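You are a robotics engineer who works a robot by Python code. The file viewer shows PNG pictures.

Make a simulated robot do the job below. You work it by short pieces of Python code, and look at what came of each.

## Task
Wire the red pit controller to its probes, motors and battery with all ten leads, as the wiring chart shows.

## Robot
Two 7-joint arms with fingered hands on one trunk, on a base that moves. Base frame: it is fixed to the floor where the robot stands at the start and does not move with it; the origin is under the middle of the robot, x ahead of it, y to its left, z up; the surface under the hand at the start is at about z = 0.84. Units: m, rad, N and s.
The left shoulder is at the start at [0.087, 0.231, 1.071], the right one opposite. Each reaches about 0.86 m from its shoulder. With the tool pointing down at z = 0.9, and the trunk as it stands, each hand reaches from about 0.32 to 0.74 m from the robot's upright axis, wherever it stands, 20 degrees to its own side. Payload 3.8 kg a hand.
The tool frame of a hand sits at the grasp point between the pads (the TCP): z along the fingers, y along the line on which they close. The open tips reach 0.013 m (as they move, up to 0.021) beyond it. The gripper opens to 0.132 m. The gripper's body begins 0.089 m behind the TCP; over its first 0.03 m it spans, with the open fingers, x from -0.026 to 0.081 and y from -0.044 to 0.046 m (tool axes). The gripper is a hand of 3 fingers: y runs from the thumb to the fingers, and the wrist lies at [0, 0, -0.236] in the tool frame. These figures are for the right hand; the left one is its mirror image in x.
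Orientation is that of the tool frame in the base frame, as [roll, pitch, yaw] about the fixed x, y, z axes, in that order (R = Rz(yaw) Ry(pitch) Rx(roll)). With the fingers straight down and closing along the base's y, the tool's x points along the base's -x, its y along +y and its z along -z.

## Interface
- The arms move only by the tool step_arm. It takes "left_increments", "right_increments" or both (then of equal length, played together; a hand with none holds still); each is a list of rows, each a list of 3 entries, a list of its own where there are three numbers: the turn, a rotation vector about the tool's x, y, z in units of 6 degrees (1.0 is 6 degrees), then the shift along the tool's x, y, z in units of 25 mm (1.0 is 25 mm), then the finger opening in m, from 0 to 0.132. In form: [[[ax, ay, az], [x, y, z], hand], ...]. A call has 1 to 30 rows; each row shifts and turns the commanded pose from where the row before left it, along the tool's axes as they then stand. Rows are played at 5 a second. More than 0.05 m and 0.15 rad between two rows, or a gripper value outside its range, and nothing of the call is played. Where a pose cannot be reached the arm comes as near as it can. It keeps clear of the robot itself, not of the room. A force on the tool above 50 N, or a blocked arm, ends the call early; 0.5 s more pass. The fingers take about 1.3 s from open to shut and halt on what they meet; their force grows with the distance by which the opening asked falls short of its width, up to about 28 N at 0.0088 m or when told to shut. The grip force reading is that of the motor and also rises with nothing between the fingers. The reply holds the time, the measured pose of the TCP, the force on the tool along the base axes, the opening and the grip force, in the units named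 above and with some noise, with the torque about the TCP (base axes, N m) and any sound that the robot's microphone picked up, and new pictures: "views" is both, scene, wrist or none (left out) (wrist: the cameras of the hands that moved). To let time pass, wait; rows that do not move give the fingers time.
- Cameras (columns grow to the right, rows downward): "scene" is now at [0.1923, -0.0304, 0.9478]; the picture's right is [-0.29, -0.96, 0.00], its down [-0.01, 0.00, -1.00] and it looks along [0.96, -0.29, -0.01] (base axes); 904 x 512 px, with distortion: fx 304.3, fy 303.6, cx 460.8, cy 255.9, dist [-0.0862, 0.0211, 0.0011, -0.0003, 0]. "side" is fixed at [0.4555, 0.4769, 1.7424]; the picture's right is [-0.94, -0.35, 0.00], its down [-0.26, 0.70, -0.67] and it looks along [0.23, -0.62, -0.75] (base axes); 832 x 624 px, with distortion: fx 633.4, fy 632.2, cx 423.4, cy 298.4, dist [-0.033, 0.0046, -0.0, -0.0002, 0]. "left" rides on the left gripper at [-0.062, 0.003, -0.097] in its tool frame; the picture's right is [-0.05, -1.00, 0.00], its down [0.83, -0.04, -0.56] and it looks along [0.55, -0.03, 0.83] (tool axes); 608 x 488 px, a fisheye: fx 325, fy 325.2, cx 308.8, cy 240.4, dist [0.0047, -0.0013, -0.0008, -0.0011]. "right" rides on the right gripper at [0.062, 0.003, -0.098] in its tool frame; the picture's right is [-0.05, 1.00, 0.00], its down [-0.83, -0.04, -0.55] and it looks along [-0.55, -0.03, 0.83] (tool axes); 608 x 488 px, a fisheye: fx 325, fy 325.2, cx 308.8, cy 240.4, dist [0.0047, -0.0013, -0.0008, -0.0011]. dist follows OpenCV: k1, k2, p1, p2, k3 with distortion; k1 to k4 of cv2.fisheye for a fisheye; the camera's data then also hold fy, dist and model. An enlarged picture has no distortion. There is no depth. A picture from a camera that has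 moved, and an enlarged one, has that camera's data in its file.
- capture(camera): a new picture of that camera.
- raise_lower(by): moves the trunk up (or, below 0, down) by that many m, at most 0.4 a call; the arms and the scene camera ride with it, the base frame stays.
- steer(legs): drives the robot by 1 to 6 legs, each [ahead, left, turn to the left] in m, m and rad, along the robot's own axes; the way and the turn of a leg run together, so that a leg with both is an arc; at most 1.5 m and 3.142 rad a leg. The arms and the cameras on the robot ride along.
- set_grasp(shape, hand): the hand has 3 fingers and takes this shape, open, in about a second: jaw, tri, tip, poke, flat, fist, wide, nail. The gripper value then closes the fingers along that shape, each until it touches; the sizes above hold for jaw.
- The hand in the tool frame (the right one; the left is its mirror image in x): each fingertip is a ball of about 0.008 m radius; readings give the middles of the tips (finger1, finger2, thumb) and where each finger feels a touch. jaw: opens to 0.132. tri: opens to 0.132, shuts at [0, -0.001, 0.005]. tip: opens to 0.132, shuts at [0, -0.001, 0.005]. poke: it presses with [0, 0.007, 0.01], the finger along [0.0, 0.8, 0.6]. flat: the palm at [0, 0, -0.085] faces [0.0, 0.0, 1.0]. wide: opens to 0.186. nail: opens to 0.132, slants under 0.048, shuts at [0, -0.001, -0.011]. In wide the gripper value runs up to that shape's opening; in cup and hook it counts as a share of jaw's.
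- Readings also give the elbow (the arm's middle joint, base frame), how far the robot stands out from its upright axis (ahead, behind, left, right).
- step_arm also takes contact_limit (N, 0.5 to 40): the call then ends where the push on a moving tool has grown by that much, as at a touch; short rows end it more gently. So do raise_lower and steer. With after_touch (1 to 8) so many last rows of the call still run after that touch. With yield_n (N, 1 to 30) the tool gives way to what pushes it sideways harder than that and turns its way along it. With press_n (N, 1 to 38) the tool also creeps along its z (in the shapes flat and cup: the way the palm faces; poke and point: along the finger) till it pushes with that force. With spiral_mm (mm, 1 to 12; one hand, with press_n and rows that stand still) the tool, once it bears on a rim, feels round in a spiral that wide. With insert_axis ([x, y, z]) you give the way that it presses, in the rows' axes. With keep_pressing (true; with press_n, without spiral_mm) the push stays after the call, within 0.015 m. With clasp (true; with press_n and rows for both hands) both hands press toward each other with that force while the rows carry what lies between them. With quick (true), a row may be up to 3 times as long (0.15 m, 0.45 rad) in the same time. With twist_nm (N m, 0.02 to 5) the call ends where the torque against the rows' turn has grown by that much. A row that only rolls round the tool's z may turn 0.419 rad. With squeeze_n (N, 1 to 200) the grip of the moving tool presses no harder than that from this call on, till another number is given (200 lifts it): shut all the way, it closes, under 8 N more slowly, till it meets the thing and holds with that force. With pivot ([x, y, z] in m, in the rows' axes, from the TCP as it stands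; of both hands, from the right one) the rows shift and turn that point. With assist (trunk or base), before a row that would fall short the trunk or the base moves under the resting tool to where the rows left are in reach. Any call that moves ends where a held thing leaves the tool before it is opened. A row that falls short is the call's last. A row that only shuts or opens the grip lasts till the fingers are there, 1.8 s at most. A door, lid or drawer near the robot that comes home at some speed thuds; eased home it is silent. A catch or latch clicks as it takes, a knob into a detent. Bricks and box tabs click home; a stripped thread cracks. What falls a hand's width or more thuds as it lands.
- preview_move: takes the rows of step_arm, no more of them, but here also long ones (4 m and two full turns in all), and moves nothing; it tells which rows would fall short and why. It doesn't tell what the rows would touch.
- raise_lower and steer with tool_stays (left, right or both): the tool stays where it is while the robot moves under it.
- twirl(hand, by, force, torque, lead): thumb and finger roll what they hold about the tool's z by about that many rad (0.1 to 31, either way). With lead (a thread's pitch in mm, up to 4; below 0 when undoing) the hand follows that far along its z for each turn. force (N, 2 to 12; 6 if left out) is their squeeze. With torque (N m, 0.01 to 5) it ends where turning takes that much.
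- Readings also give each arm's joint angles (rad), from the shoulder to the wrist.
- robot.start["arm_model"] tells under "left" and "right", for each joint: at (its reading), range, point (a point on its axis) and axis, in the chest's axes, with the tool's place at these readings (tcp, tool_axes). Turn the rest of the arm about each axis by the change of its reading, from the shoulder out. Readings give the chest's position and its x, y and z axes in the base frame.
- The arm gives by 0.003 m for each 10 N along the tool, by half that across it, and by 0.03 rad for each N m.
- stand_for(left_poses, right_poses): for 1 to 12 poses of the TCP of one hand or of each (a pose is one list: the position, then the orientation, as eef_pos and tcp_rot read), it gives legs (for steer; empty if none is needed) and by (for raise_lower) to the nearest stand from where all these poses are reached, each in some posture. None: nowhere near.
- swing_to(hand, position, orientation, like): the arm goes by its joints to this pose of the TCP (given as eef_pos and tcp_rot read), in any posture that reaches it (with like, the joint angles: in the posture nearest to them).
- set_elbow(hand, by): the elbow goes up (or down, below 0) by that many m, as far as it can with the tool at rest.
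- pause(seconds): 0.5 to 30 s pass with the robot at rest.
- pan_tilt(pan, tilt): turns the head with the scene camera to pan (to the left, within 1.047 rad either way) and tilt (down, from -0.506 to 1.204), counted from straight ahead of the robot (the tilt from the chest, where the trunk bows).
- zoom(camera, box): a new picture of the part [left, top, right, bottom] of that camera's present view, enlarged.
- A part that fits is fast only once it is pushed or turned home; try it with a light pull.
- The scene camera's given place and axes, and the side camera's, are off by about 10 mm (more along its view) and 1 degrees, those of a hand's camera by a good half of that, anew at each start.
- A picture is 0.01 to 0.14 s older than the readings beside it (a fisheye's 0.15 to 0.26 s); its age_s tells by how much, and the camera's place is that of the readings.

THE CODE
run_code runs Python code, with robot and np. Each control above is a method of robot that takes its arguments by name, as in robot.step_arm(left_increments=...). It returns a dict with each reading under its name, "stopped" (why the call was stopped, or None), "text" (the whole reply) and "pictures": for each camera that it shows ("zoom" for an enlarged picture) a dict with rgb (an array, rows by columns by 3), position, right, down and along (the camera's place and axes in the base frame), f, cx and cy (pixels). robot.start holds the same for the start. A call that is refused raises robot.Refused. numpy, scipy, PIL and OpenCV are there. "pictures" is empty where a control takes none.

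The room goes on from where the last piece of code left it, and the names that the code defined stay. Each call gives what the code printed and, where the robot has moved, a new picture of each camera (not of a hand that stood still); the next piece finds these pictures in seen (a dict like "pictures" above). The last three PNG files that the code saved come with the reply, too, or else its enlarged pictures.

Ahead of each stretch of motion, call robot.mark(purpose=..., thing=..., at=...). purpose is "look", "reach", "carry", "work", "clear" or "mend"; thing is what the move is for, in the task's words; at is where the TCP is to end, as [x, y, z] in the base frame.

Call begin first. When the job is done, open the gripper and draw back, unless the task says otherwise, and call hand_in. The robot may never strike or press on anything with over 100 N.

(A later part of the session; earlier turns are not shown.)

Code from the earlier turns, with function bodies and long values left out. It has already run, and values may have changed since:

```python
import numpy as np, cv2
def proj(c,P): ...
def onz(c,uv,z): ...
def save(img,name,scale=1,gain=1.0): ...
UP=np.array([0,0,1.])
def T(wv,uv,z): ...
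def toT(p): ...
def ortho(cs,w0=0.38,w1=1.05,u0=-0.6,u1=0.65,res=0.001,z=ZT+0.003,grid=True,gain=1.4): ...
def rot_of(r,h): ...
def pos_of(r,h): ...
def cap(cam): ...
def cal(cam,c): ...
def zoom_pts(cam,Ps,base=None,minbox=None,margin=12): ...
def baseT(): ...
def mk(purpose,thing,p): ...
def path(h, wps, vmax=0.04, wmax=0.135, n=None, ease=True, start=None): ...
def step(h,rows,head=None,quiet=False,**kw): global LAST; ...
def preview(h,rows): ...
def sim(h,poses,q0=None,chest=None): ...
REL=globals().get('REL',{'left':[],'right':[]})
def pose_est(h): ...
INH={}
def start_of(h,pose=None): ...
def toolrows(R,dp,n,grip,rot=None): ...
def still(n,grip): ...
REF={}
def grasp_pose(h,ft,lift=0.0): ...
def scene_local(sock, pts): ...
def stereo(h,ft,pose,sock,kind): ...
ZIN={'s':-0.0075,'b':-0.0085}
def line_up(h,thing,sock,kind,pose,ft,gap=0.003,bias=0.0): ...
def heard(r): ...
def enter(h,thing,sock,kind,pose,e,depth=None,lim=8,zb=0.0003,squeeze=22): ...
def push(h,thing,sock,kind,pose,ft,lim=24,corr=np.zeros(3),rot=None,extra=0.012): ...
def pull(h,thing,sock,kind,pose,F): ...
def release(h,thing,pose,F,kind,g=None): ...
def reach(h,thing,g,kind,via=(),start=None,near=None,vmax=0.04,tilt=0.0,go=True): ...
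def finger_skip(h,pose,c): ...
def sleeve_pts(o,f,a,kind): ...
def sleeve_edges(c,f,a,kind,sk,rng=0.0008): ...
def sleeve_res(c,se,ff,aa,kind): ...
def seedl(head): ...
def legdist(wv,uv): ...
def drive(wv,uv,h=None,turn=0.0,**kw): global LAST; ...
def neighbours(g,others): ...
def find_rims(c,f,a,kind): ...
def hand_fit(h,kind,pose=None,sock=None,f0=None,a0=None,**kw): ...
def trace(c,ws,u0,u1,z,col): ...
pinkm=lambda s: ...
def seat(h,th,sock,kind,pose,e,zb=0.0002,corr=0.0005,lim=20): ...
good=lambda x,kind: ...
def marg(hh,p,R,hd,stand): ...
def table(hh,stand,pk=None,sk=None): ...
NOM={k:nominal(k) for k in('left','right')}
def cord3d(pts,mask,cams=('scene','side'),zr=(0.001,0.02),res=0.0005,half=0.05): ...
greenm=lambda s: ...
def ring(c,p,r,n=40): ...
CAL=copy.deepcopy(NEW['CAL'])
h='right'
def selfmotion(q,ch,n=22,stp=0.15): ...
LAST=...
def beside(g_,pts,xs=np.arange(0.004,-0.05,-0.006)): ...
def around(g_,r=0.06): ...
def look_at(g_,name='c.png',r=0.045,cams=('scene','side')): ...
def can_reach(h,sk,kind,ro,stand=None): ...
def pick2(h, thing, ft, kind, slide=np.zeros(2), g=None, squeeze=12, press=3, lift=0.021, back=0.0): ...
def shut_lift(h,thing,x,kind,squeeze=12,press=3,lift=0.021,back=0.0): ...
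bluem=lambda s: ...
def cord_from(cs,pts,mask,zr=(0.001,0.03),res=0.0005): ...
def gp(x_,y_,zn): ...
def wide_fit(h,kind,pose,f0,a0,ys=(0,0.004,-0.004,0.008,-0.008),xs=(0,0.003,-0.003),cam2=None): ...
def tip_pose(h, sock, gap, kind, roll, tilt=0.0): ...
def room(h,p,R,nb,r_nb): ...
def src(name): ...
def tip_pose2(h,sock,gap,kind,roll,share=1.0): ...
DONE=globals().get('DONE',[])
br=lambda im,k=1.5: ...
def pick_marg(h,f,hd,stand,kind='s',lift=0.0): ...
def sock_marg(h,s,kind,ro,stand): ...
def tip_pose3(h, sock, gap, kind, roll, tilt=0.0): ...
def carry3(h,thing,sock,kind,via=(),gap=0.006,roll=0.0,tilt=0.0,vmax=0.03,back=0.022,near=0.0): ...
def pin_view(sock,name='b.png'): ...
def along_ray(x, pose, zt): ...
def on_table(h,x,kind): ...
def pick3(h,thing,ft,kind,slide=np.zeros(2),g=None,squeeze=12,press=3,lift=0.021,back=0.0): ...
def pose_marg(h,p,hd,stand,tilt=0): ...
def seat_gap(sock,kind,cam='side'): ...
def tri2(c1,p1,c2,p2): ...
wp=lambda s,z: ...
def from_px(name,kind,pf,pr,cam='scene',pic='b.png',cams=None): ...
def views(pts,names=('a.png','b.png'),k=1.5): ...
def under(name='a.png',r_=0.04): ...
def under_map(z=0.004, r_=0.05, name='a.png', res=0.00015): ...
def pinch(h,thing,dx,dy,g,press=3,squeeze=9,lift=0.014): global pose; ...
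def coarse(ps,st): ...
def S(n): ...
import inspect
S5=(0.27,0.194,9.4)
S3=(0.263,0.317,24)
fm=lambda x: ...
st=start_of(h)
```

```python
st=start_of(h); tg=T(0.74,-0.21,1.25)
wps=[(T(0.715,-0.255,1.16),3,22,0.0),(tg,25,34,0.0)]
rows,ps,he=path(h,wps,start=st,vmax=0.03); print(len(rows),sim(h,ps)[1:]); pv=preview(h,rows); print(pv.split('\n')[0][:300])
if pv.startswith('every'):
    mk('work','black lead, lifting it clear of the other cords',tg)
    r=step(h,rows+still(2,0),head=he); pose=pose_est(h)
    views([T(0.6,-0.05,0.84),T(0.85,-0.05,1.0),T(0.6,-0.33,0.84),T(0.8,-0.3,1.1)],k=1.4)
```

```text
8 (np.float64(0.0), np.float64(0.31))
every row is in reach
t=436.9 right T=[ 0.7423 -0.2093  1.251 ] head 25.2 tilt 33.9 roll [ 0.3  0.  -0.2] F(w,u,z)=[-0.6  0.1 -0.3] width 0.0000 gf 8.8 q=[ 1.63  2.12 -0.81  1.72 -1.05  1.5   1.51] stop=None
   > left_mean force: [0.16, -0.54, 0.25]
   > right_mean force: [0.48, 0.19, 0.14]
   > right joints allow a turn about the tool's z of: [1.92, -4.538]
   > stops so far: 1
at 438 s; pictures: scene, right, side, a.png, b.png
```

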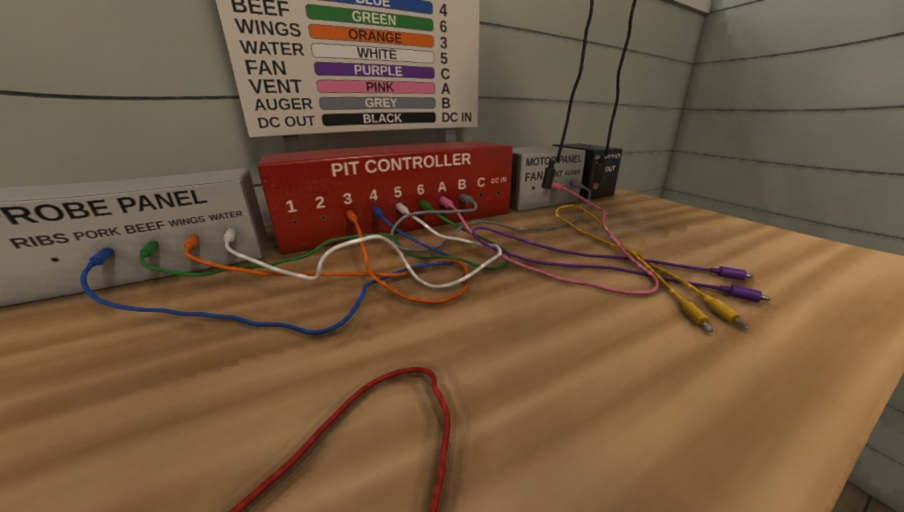

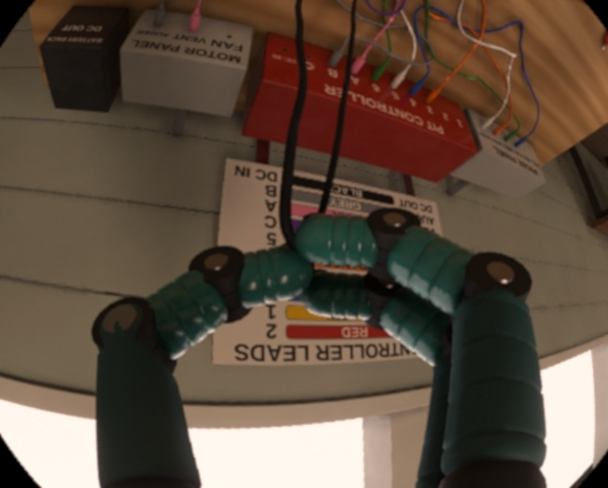

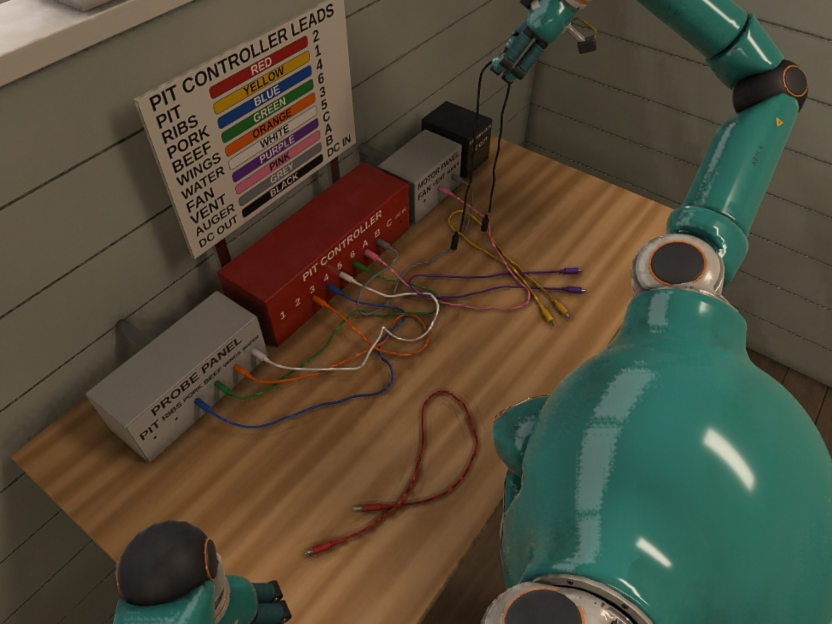

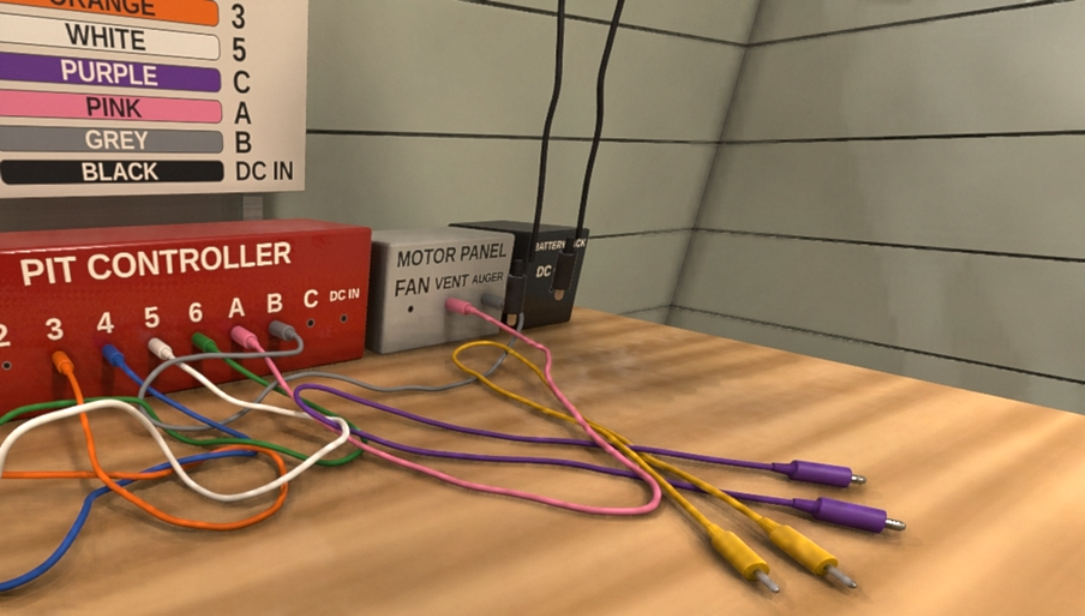

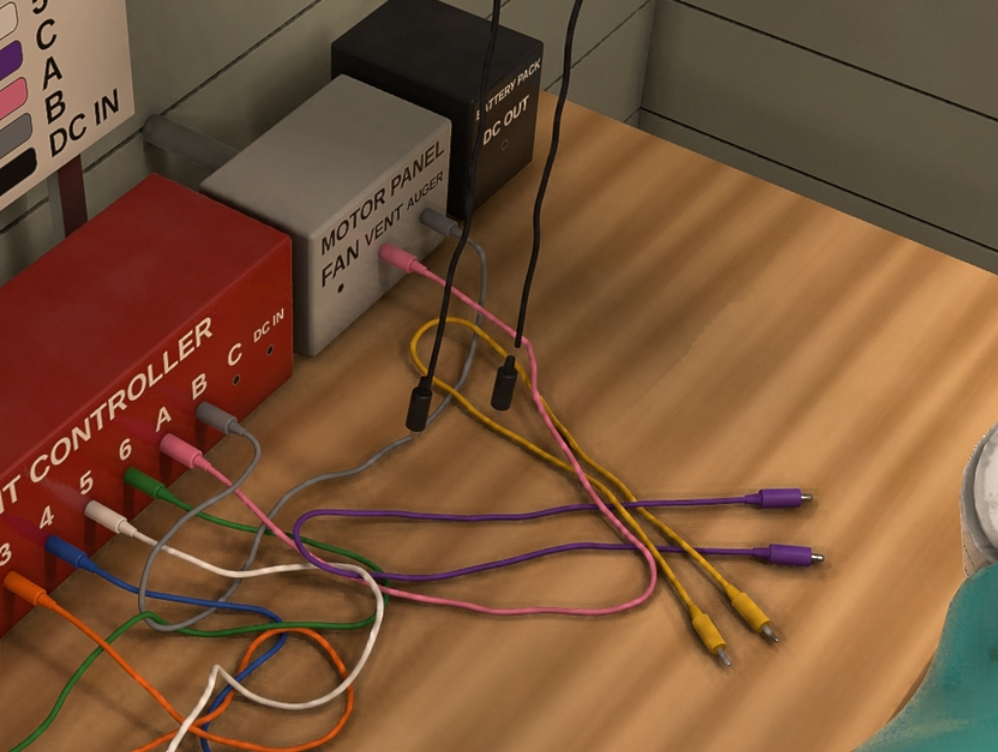

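```python
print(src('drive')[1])
for sd in [(0.28,0.0,0),(0.285,0.02,0),(0.285,0.04,0),(0.285,0.03,4),(0.285,0.04,-3),(0.285,0.06,-3)]:
    print(sd,[(s,fm(sock_marg('right',s,'b',rl,sd))) for s,rl in [('DCOUT',0),('DCIN',14),('C',14),('FAN',-4)]],[(s,fm(sock_marg('left',s,'s',rl,sd))) for s,rl in [('1',14),('2',14),('RIBS',12),('PIT',12),('PIT',-12)]])
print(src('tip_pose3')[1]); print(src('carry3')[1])
```

```text
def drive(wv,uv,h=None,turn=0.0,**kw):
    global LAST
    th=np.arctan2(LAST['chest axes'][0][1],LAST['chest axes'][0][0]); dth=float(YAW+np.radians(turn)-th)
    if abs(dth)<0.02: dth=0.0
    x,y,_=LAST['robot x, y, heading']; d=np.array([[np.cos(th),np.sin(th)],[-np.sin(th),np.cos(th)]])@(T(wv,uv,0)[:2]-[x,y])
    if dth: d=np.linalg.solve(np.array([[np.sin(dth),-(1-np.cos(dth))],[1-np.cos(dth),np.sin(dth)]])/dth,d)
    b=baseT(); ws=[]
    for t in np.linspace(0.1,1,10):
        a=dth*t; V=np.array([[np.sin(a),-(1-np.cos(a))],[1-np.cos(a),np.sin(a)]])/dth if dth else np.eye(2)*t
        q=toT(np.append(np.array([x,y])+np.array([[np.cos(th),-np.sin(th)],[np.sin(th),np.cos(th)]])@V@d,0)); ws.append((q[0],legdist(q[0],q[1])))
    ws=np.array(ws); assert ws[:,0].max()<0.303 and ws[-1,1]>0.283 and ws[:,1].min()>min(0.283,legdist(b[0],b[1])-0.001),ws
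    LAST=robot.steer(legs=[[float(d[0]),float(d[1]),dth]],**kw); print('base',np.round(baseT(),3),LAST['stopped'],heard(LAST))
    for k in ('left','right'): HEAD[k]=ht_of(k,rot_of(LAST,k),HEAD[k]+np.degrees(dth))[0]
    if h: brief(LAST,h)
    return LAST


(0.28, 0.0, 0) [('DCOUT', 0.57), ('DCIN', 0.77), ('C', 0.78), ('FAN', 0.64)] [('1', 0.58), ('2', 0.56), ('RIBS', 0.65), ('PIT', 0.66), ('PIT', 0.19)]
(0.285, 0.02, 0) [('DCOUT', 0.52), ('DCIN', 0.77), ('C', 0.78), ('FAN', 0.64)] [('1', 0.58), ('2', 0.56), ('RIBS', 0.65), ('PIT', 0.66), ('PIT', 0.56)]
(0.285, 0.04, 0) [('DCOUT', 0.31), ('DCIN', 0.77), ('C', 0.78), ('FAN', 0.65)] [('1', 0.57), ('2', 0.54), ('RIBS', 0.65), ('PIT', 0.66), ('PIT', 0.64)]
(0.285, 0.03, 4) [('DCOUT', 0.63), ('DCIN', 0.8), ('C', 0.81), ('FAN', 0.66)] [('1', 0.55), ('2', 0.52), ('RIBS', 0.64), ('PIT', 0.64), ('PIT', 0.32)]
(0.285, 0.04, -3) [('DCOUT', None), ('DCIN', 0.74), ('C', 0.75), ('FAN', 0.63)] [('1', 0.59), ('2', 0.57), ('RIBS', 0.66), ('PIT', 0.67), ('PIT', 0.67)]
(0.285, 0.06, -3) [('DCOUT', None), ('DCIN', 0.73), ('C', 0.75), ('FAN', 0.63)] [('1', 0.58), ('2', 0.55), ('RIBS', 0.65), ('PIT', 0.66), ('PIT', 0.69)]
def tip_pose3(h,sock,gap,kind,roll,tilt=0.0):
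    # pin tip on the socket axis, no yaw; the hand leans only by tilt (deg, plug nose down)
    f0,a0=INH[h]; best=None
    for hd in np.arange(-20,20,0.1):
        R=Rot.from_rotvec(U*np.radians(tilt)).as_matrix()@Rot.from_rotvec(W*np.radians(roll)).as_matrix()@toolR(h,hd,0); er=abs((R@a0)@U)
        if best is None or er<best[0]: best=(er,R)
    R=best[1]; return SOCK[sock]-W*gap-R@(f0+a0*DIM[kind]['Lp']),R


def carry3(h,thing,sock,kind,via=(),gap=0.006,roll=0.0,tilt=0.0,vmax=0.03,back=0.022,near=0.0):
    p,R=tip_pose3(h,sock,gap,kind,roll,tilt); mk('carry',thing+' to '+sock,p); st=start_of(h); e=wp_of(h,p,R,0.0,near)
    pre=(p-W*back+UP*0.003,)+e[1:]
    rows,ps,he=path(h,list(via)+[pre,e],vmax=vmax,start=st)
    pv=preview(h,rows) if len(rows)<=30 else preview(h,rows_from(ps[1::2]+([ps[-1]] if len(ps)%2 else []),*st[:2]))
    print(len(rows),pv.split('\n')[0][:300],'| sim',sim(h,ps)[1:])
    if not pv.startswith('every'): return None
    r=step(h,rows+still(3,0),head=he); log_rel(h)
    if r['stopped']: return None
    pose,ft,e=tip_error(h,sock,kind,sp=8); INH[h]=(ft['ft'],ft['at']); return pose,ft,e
at 438 s; pictures: none, as the robot has not moved
```

```python
c=cal('side',cap('side')) if True else None
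for px in [(831,292),(760,262),(800,279)]:
    print(toT(onz(c,np.array(px,float),0.0)))
print('elbow',toT(np.array(LAST['right_elbow'])) if 'right_elbow' in LAST else [k for k in LAST.keys()])
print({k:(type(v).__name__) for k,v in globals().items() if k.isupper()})
```

```text
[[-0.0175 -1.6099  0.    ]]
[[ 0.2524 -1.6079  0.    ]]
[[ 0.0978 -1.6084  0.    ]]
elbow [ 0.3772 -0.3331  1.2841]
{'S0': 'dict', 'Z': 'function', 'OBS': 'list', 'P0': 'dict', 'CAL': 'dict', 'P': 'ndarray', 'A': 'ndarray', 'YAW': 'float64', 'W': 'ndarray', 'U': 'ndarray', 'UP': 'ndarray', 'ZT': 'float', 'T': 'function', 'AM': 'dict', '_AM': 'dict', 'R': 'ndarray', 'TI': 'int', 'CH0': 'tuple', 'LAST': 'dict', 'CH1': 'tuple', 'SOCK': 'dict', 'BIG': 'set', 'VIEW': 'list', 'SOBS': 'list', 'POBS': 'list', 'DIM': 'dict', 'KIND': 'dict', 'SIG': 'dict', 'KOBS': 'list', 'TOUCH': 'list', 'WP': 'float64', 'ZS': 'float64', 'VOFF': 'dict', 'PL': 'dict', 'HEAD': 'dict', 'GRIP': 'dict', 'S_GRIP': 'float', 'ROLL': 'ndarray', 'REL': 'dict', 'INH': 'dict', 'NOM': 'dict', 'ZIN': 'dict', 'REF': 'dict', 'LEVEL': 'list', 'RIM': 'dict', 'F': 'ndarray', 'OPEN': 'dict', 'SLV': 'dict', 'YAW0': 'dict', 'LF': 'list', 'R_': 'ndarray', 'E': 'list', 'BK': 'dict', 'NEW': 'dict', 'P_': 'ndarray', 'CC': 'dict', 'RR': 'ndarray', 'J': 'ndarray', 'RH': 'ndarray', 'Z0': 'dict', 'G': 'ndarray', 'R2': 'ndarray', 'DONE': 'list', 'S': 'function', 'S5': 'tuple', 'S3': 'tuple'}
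at 440 s; pictures: none, as the robot has not moved
```

```python
S6=(0.285,0.02,0)
mk('carry','black lead to the clear space before the battery',T(0.685,-0.455,1.25))
r=drive(0.285,0.02,h,turn=0.0); pose=pose_est(h); print(toT(pose[0]),toT(pos_of(r,'left')))
print({k:(list(v.keys()) if isinstance(v,dict) else v) for k,v in dict(CAL=CAL,REL=REL,NOM=NOM,INH=INH,ZIN=ZIN,REF=REF).items()}); print(DONE)
```

```text
base [ 0.289  0.017 -0.019] None []
t=443.3 right T=[ 0.6872 -0.4569  1.2521] head 15.8 tilt 33.7 roll [ 0.3  0.  -0.2] F(w,u,z)=[ 0.1  0.1 -0.7] width 0.0000 gf 8.9 q=[ 1.63  2.12 -0.81  1.72 -1.05  1.5   1.51] stop=None
   > stops so far: 1
[ 0.6877 -0.4567  1.252 ] [0.6319 0.347  0.9988]
{'CAL': ['scene', 'side', 'right', 'left'], 'REL': ['left', 'right'], 'NOM': ['left', 'right'], 'INH': ['left', 'right'], 'ZIN': ['s', 'b'], 'REF': ['B1', 'B2', 'K2', 'Y2']}
[]
at 444 s; pictures: scene, right, left, side
```

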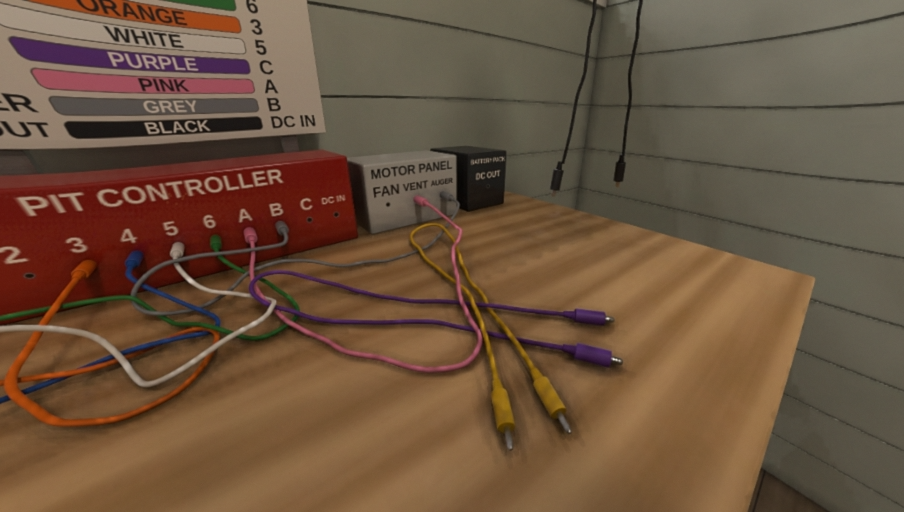

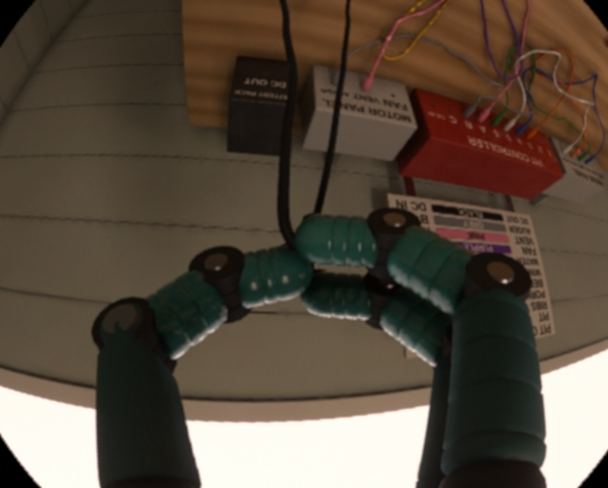

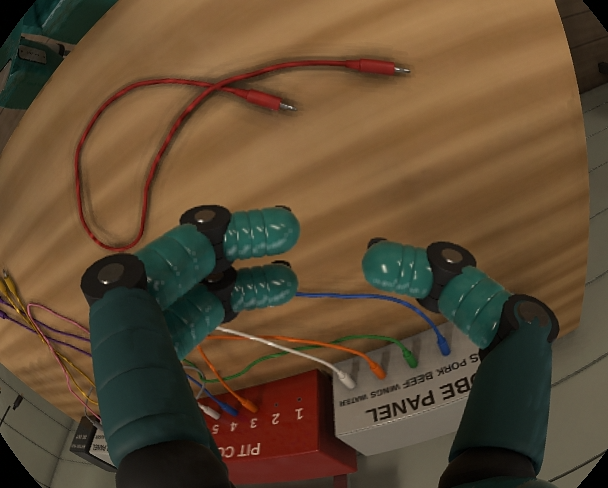

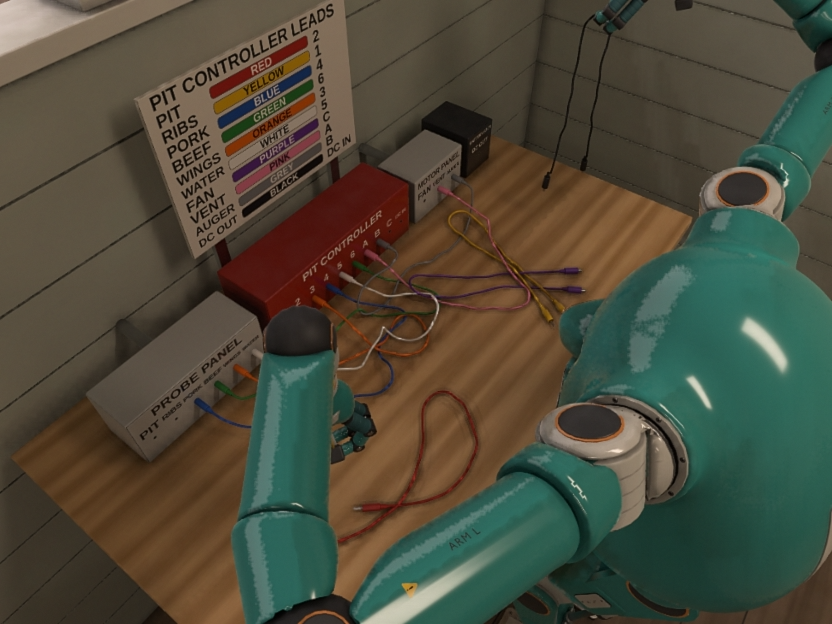

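```python
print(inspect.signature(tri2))
cs=cal('scene',cap('scene')); cd=cal('side',cap('side'))
save(np.hstack([cv2.resize(cs['rgb'][130:230,520:660],None,fx=4,fy=4),cv2.resize(cd['rgb'][120:220,500:640],None,fx=4,fy=4)]),'a.png')
st=start_of(h)
for hd,tl,ex in [(60,30,0),(75,25,0),(60,35,0),(45,30,0)]:
  for u in (-0.44,):
    wps=[(T(0.73,u,1.225),hd*0.7,tl,0.0),(T(0.75,u,1.18),hd,tl,0.0),(T(0.66,u,1.08),hd+10,tl*0.5,0.0),(T(0.54,u,0.94),hd+15,0,0.0),(T(0.49,u,0.85),hd+15,0,0.0)]
    rows,ps,he=path(h,wps,start=st); print(hd,tl,len(rows),sim(h,ps)[1:],preview(h,rows).split('\n')[0][:200])
```

```text
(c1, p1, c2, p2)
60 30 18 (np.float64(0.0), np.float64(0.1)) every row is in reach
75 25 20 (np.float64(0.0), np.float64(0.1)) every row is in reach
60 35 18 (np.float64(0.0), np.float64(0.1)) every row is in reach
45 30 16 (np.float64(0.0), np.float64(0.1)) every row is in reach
at 447 s; pictures: scene, side, a.png
```

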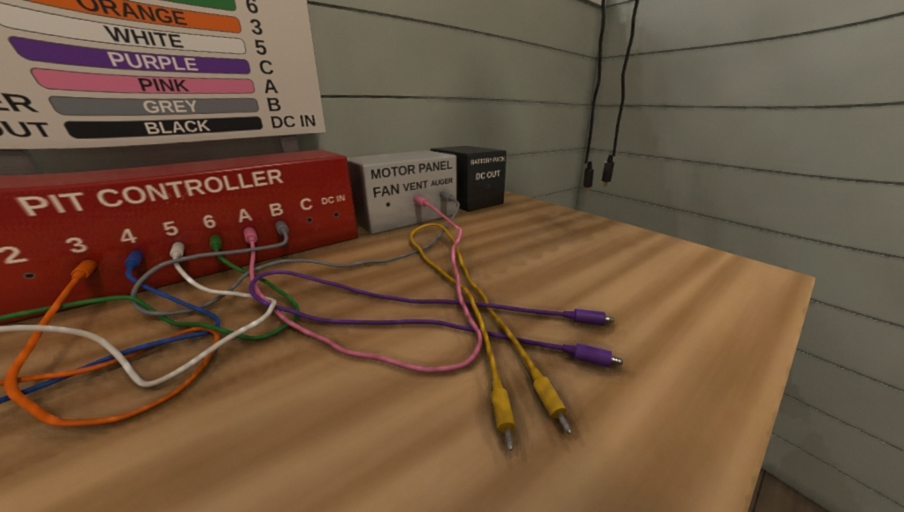

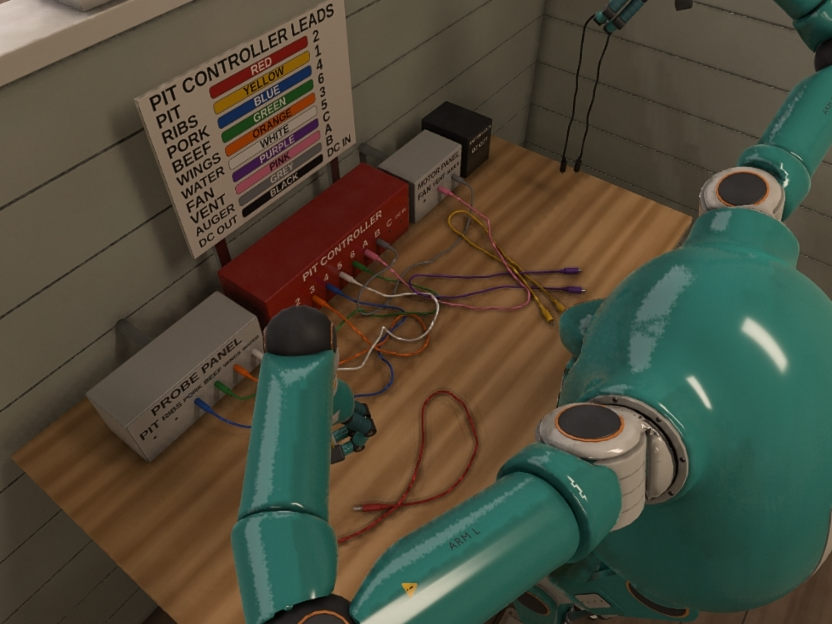

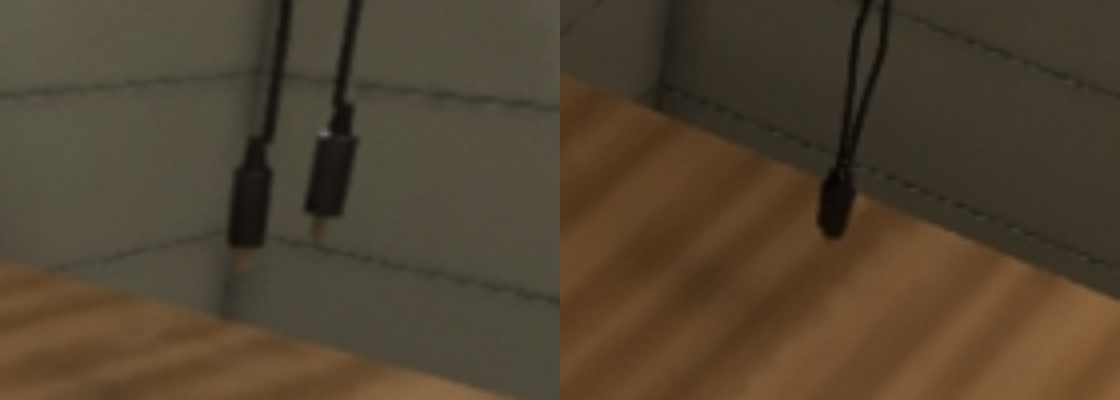

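```python
st=start_of(h); u=-0.455
wps=[(T(0.77,u,1.225),35,36,0.0),(T(0.81,u,1.18),45,34,0.0),(T(0.785,u,1.145),45,28,0.0),(T(0.70,u,1.07),45,16,0.0),(T(0.58,u,0.96),45,3,0.0),(T(0.51,u,0.885),45,0,0.0)]
rows,ps,he=path(h,wps,start=st,vmax=0.025); pv=preview(h,rows); print(len(rows),sim(h,ps)[1:],pv.split('\n')[0][:200])
if pv.startswith('every'):
    mk('carry','black lead, laying it down clear of the others',wps[-1][0])
    r=step(h,rows+still(1,0),head=he); pose=pose_est(h)
    views([T(0.45,-0.3,0.84),T(0.9,-0.3,0.9),T(0.45,-0.58,0.84),T(0.9,-0.55,0.9)],k=1.4)
```

```text
24 (np.float64(0.0), np.float64(0.16)) every row is in reach
t=455.2 right T=[ 0.5094 -0.4563  0.8832] head 44.8 tilt 0.3 roll [ 0.1  0.  -0. ] F(w,u,z)=[-0.6 -0.6  0.8] width 0.0000 gf 9.0 q=[ 1.08  2.28 -1.45  2.35 -1.46  0.84  1.12] stop=None
   > right joints allow a turn about the tool's z of: [1.92, -4.014]
   > stops so far: 1
at 455 s; pictures: scene, right, side, a.png, b.png
```

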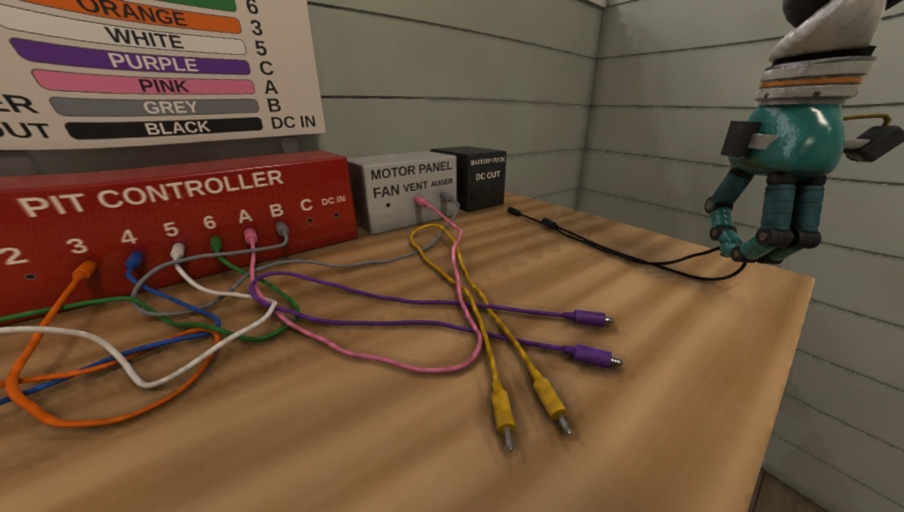

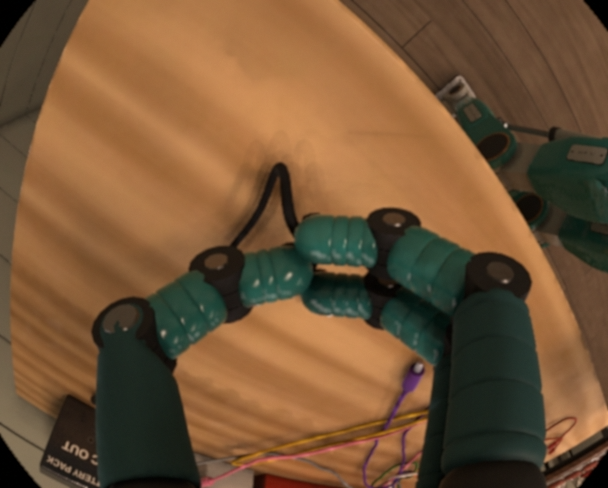

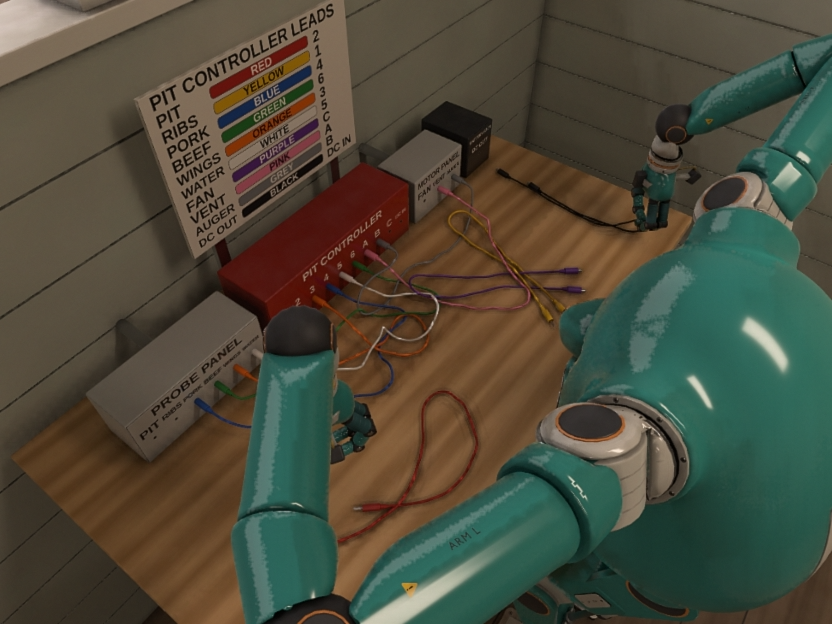

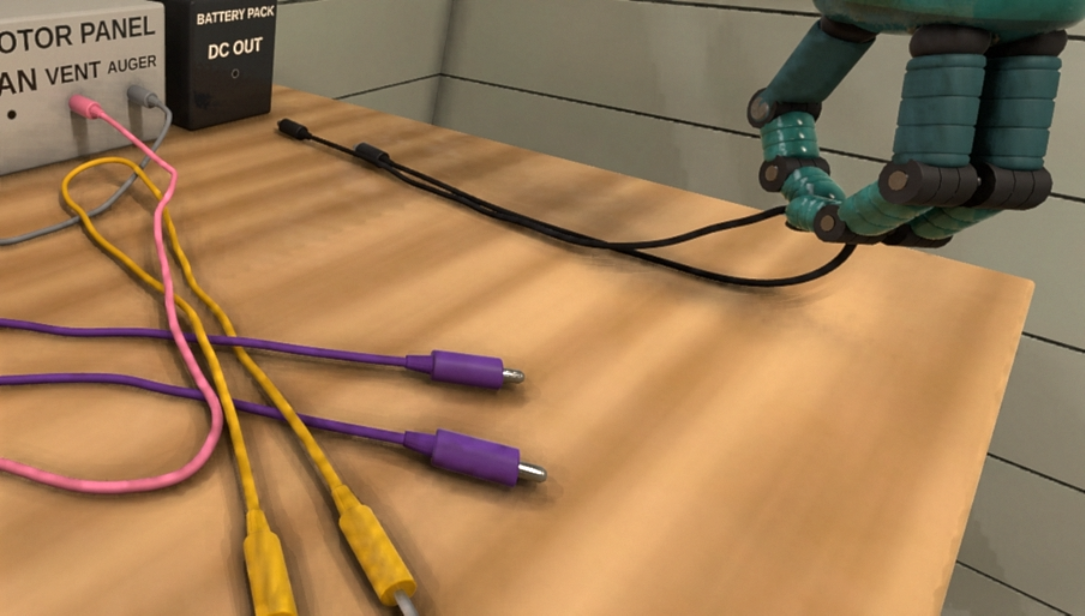

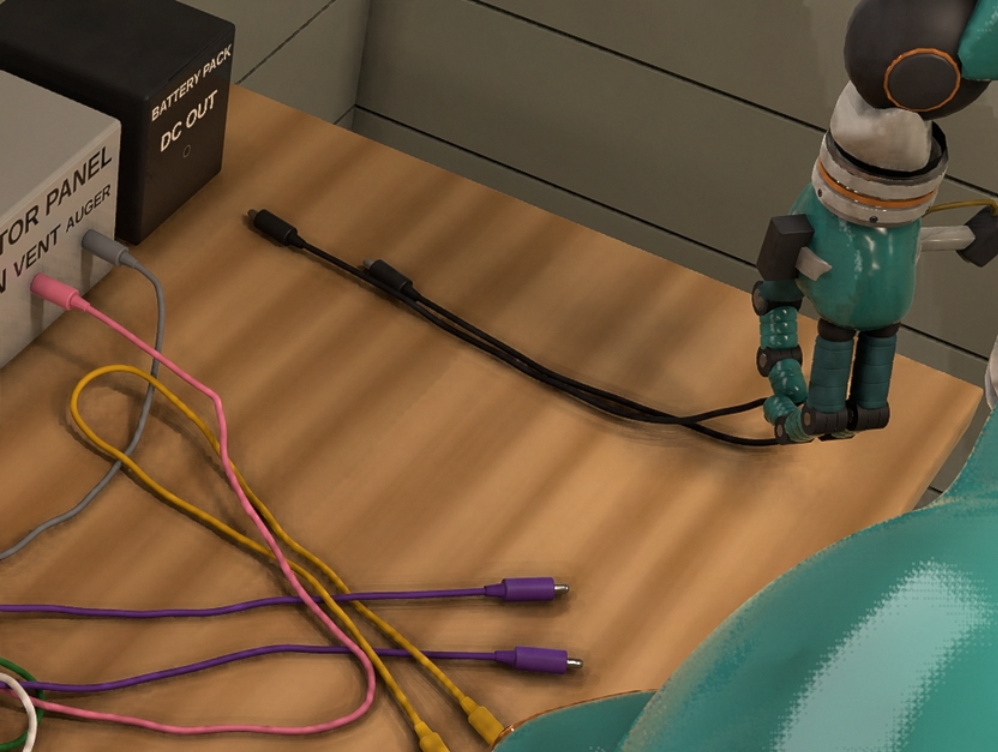

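```python
st=start_of(h); tg=T(0.482,-0.455,0.848)
rows,ps,he=path(h,[(T(0.49,-0.455,0.865),45,0,0.0),(tg,45,0,0.0)],start=st,vmax=0.02); print(len(rows),sim(h,ps)[1:])
mk('carry','black lead, laying it down clear of the others',tg)
r=step(h,rows,head=he)
mk('clear','black lead',T(0.485,-0.455,0.89))
R=rot_of(r,h)
r=step(h,still(2,0.03)+toolrows(R,UP*0.045,2,0.03),quiet=False); pose=pose_est(h)
views([T(0.45,-0.3,0.84),T(0.9,-0.3,0.9),T(0.45,-0.58,0.84),T(0.9,-0.55,0.9)],k=1.4)
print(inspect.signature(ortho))
```

```text
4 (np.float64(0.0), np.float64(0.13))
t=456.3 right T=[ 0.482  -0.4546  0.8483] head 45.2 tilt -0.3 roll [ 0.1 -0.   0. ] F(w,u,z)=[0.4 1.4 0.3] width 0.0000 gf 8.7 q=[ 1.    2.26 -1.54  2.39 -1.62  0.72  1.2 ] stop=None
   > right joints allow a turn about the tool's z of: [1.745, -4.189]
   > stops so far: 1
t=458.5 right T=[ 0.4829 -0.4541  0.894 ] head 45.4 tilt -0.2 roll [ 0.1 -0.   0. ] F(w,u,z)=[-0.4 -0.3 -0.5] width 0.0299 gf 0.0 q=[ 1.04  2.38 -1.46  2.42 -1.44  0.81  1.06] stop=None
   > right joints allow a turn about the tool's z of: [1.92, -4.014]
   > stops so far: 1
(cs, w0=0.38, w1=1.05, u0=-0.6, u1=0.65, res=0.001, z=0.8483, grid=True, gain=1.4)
at 458 s; pictures: scene, right, side, a.png, b.png
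```

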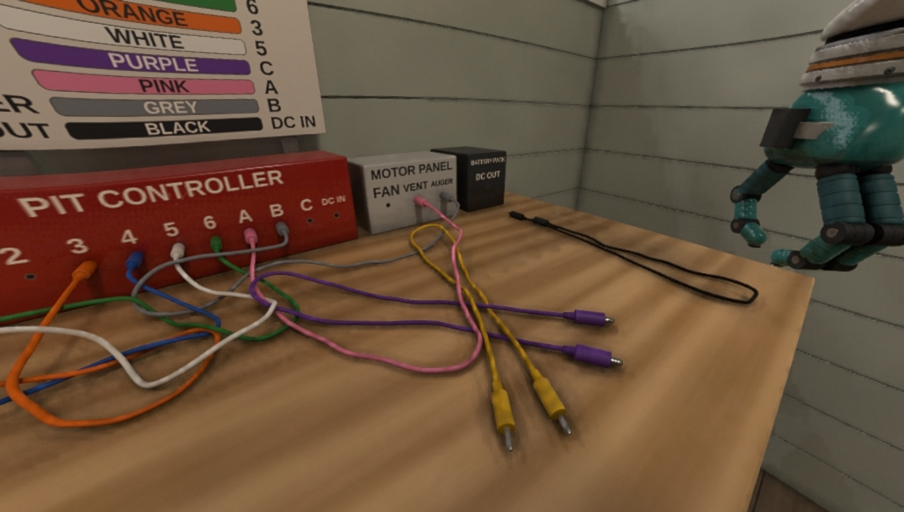

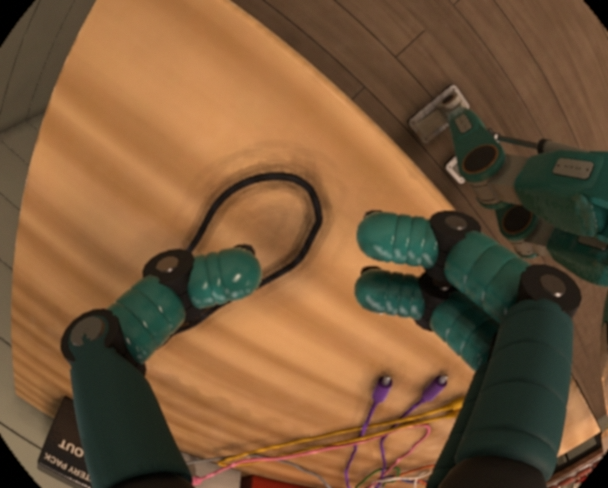

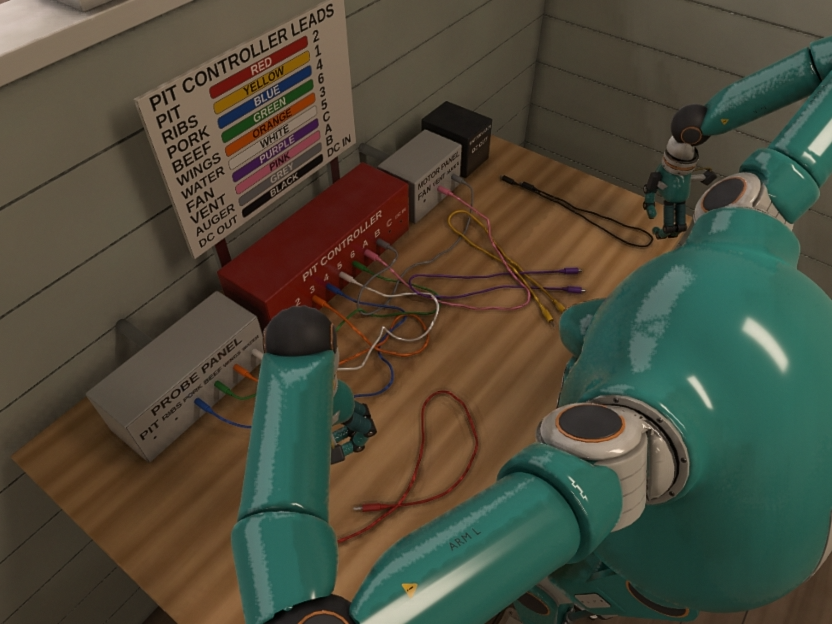

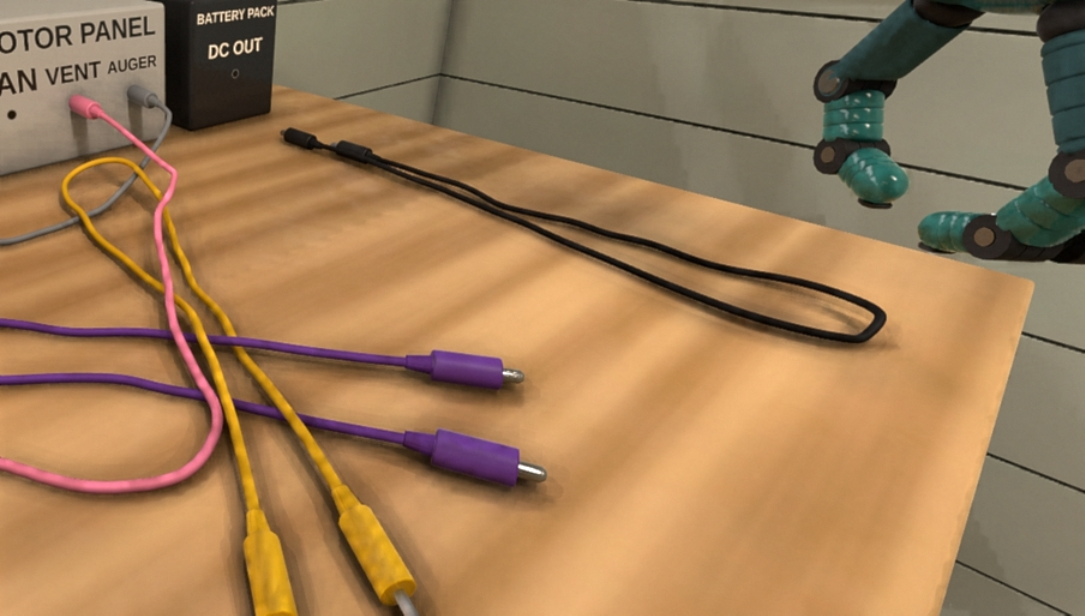

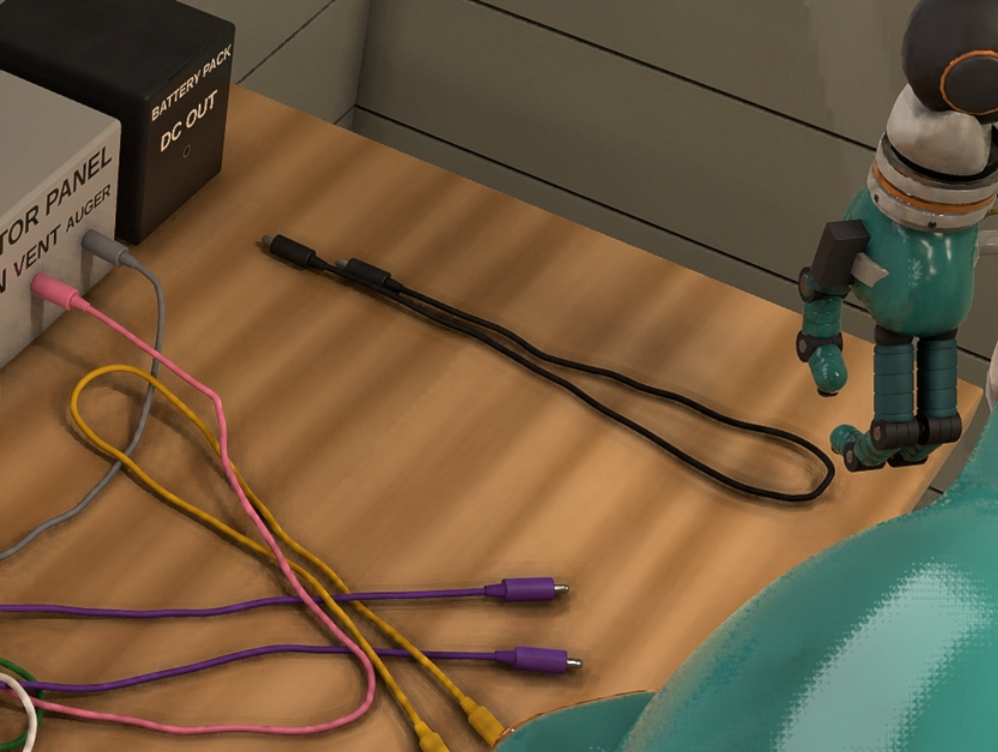

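```python
cd=cal('side',cap('side')); cs=cal('scene',cap('scene'))
save(ortho([cd],res=0.0012,z=0.843),'a.png')
zs=cal('scene',zoom_pts('scene',[T(0.75,-0.2,0.84),T(0.91,-0.2,0.9),T(0.75,-0.36,0.84),T(0.91,-0.36,0.9)]))
zd=cal('side',zoom_pts('side',[T(0.75,-0.2,0.84),T(0.91,-0.2,0.9),T(0.75,-0.36,0.84),T(0.91,-0.36,0.9)]))
save(br(zs['rgb'],1.4),'b.png'); save(br(zd['rgb'],1.4),'c.png')
```

```text
at 458 s; pictures: a.png, b.png, c.png
```

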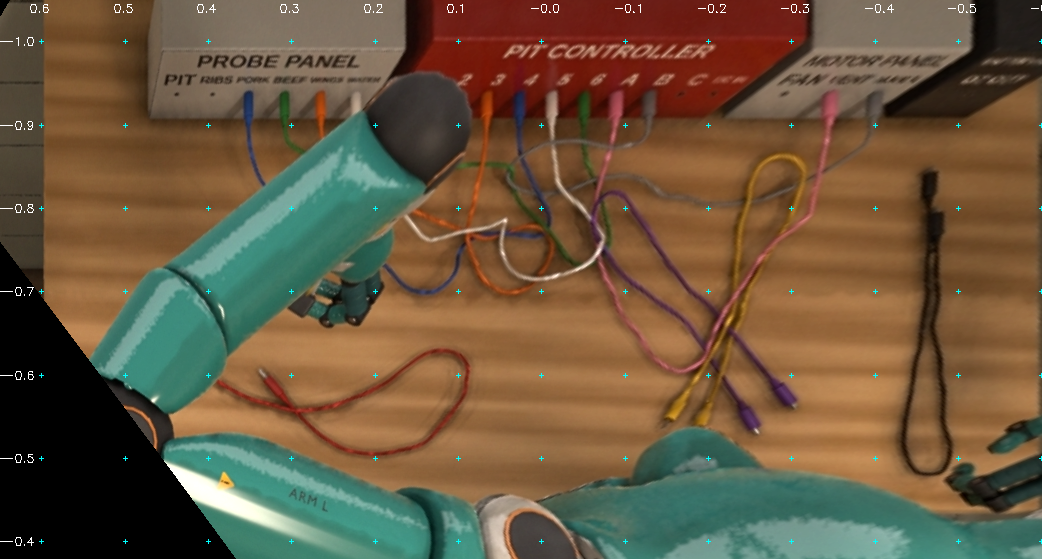

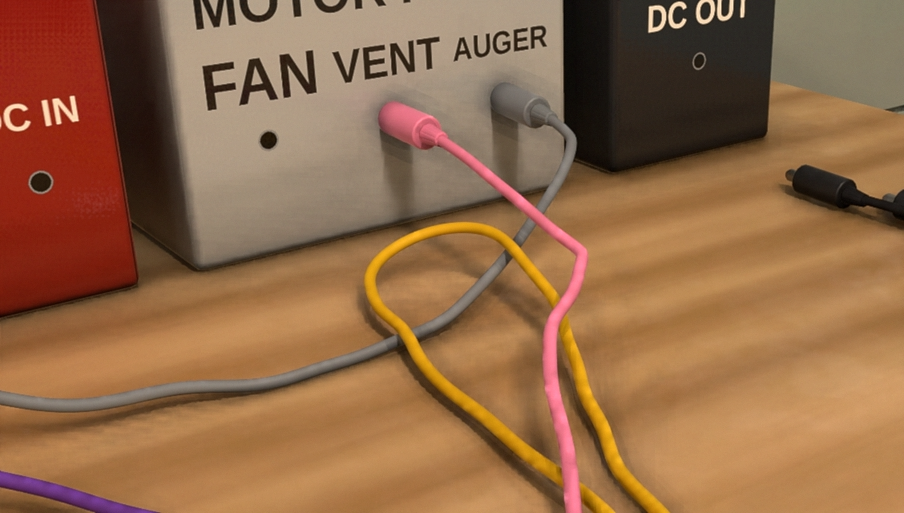

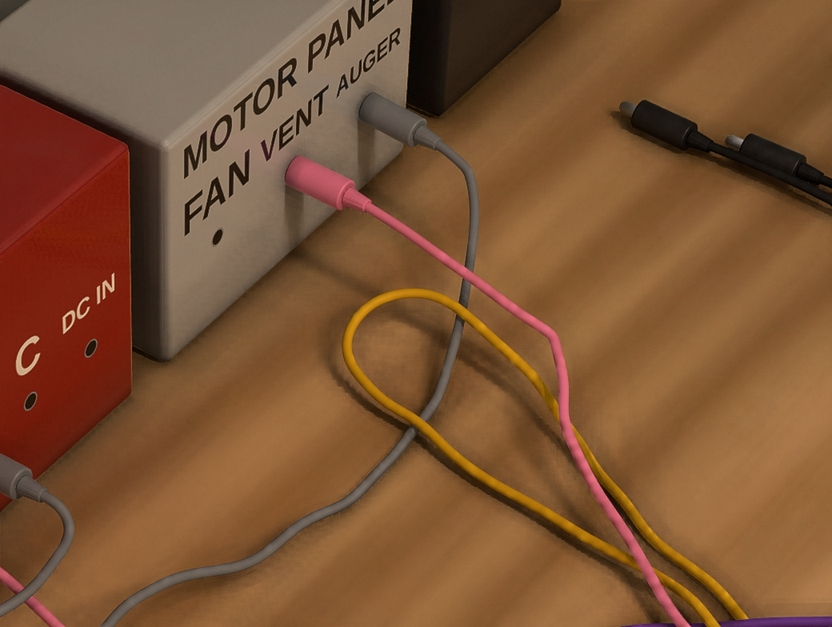

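```python
def trace3(zs,zd,pd_,ps_):
    # polylines clicked in side (pd_) and scene (ps_) views -> 3D points
    from scipy.interpolate import CubicSpline
    def dense(p,n):
        p=np.array(p,float); s=np.r_[0,np.cumsum(np.linalg.norm(np.diff(p,axis=0),axis=1))]; return CubicSpline(s,p)(np.linspace(0,s[-1],n))
    B=dense(ps_,600); out=[]; j0=0
    for p in pd_:
        zz=np.arange(0.840,0.90,0.0005); P=np.array([onz(zd,np.array(p,float),z).ravel() for z in zz]); uv=proj(zs,P)
        D=np.linalg.norm(uv[:,None]-B[None],axis=2); cand=[]
        dm=D.min(1)
        for i in range(1,len(zz)-1):
            if dm[i]<=dm[i-1] and dm[i]<dm[i+1] and dm[i]<6: cand.append((np.round(toT(P[i]),4).tolist(),int(D[i].argmin())))
        print(p,cand)
yd=[(540,525),(470,477),(420,425),(375,393),(350,355),(355,320),(380,300),(410,294),(445,300),(475,323),(520,365),(550,400)]
ys=[(550,470),(490,428),(435,378),(405,333),(380,305),(371,280),(385,255),(420,235),(465,228),(500,237),(525,262),(555,300)]
trace3(zs,zd,yd,ys)
print('pink'); trace3(zs,zd,[(375,207),(430,245),(490,291),(550,332),(563,390),(575,450)],[(440,140),(480,168),(530,210),(581,252),(572,295),(552,330),(552,380),(565,440)])
print('grey'); trace3(zs,zd,[(470,185),(468,280),(455,360),(420,425),(355,495),(300,525)],[(570,140),(548,200),(510,255),(465,305),(400,342),(300,372),(200,388)])
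```

```text
(540, 525) []
(470, 477) []
(420, 425) [([0.8071, -0.2474, 0.8415], 231)]
(375, 393) []
(350, 355) [([0.847, -0.2566, 0.85], 327)]
(355, 320) [([0.8545, -0.2706, 0.8545], 369)]
(380, 300) [([0.8512, -0.283, 0.858], 413)]
(410, 294) [([0.8421, -0.2906, 0.8605], 451)]
(445, 300) [([0.829, -0.2959, 0.8605], 492)]
(475, 323) [([0.8199, -0.3055, 0.8465], 557), ([0.8191, -0.304, 0.848], 553), ([0.8073, -0.2835, 0.8685], 499)]
(520, 365) [([0.7889, -0.2898, 0.852], 590), ([0.7884, -0.2888, 0.853], 587), ([0.7876, -0.2873, 0.8545], 583), ([0.7696, -0.2547, 0.8875], 485)]
(550, 400) []
pink
(375, 207) [([0.8702, -0.3055, 0.881], 20)]
(430, 245) [([0.8437, -0.3059, 0.8745], 108)]
(490, 291) [([0.8089, -0.2958, 0.8755], 177)]
(550, 332) [([0.7812, -0.2971, 0.868], 287), ([0.7744, -0.2844, 0.8805], 236)]
(563, 390) [([0.7624, -0.2777, 0.862], 369)]
(575, 450) [([0.7427, -0.2558, 0.858], 461)]
grey
(470, 185) [([0.85, -0.344, 0.877], 14)]
(468, 280) [([0.8283, -0.3115, 0.8605], 118)]
(455, 360) [([0.8122, -0.2789, 0.85], 218)]
(420, 425) [([0.8065, -0.2465, 0.8425], 330)]
(355, 495) [([0.8035, -0.1973, 0.8445], 509)]
(300, 525) []
at 458 s; pictures: none, as the robot has not moved
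```

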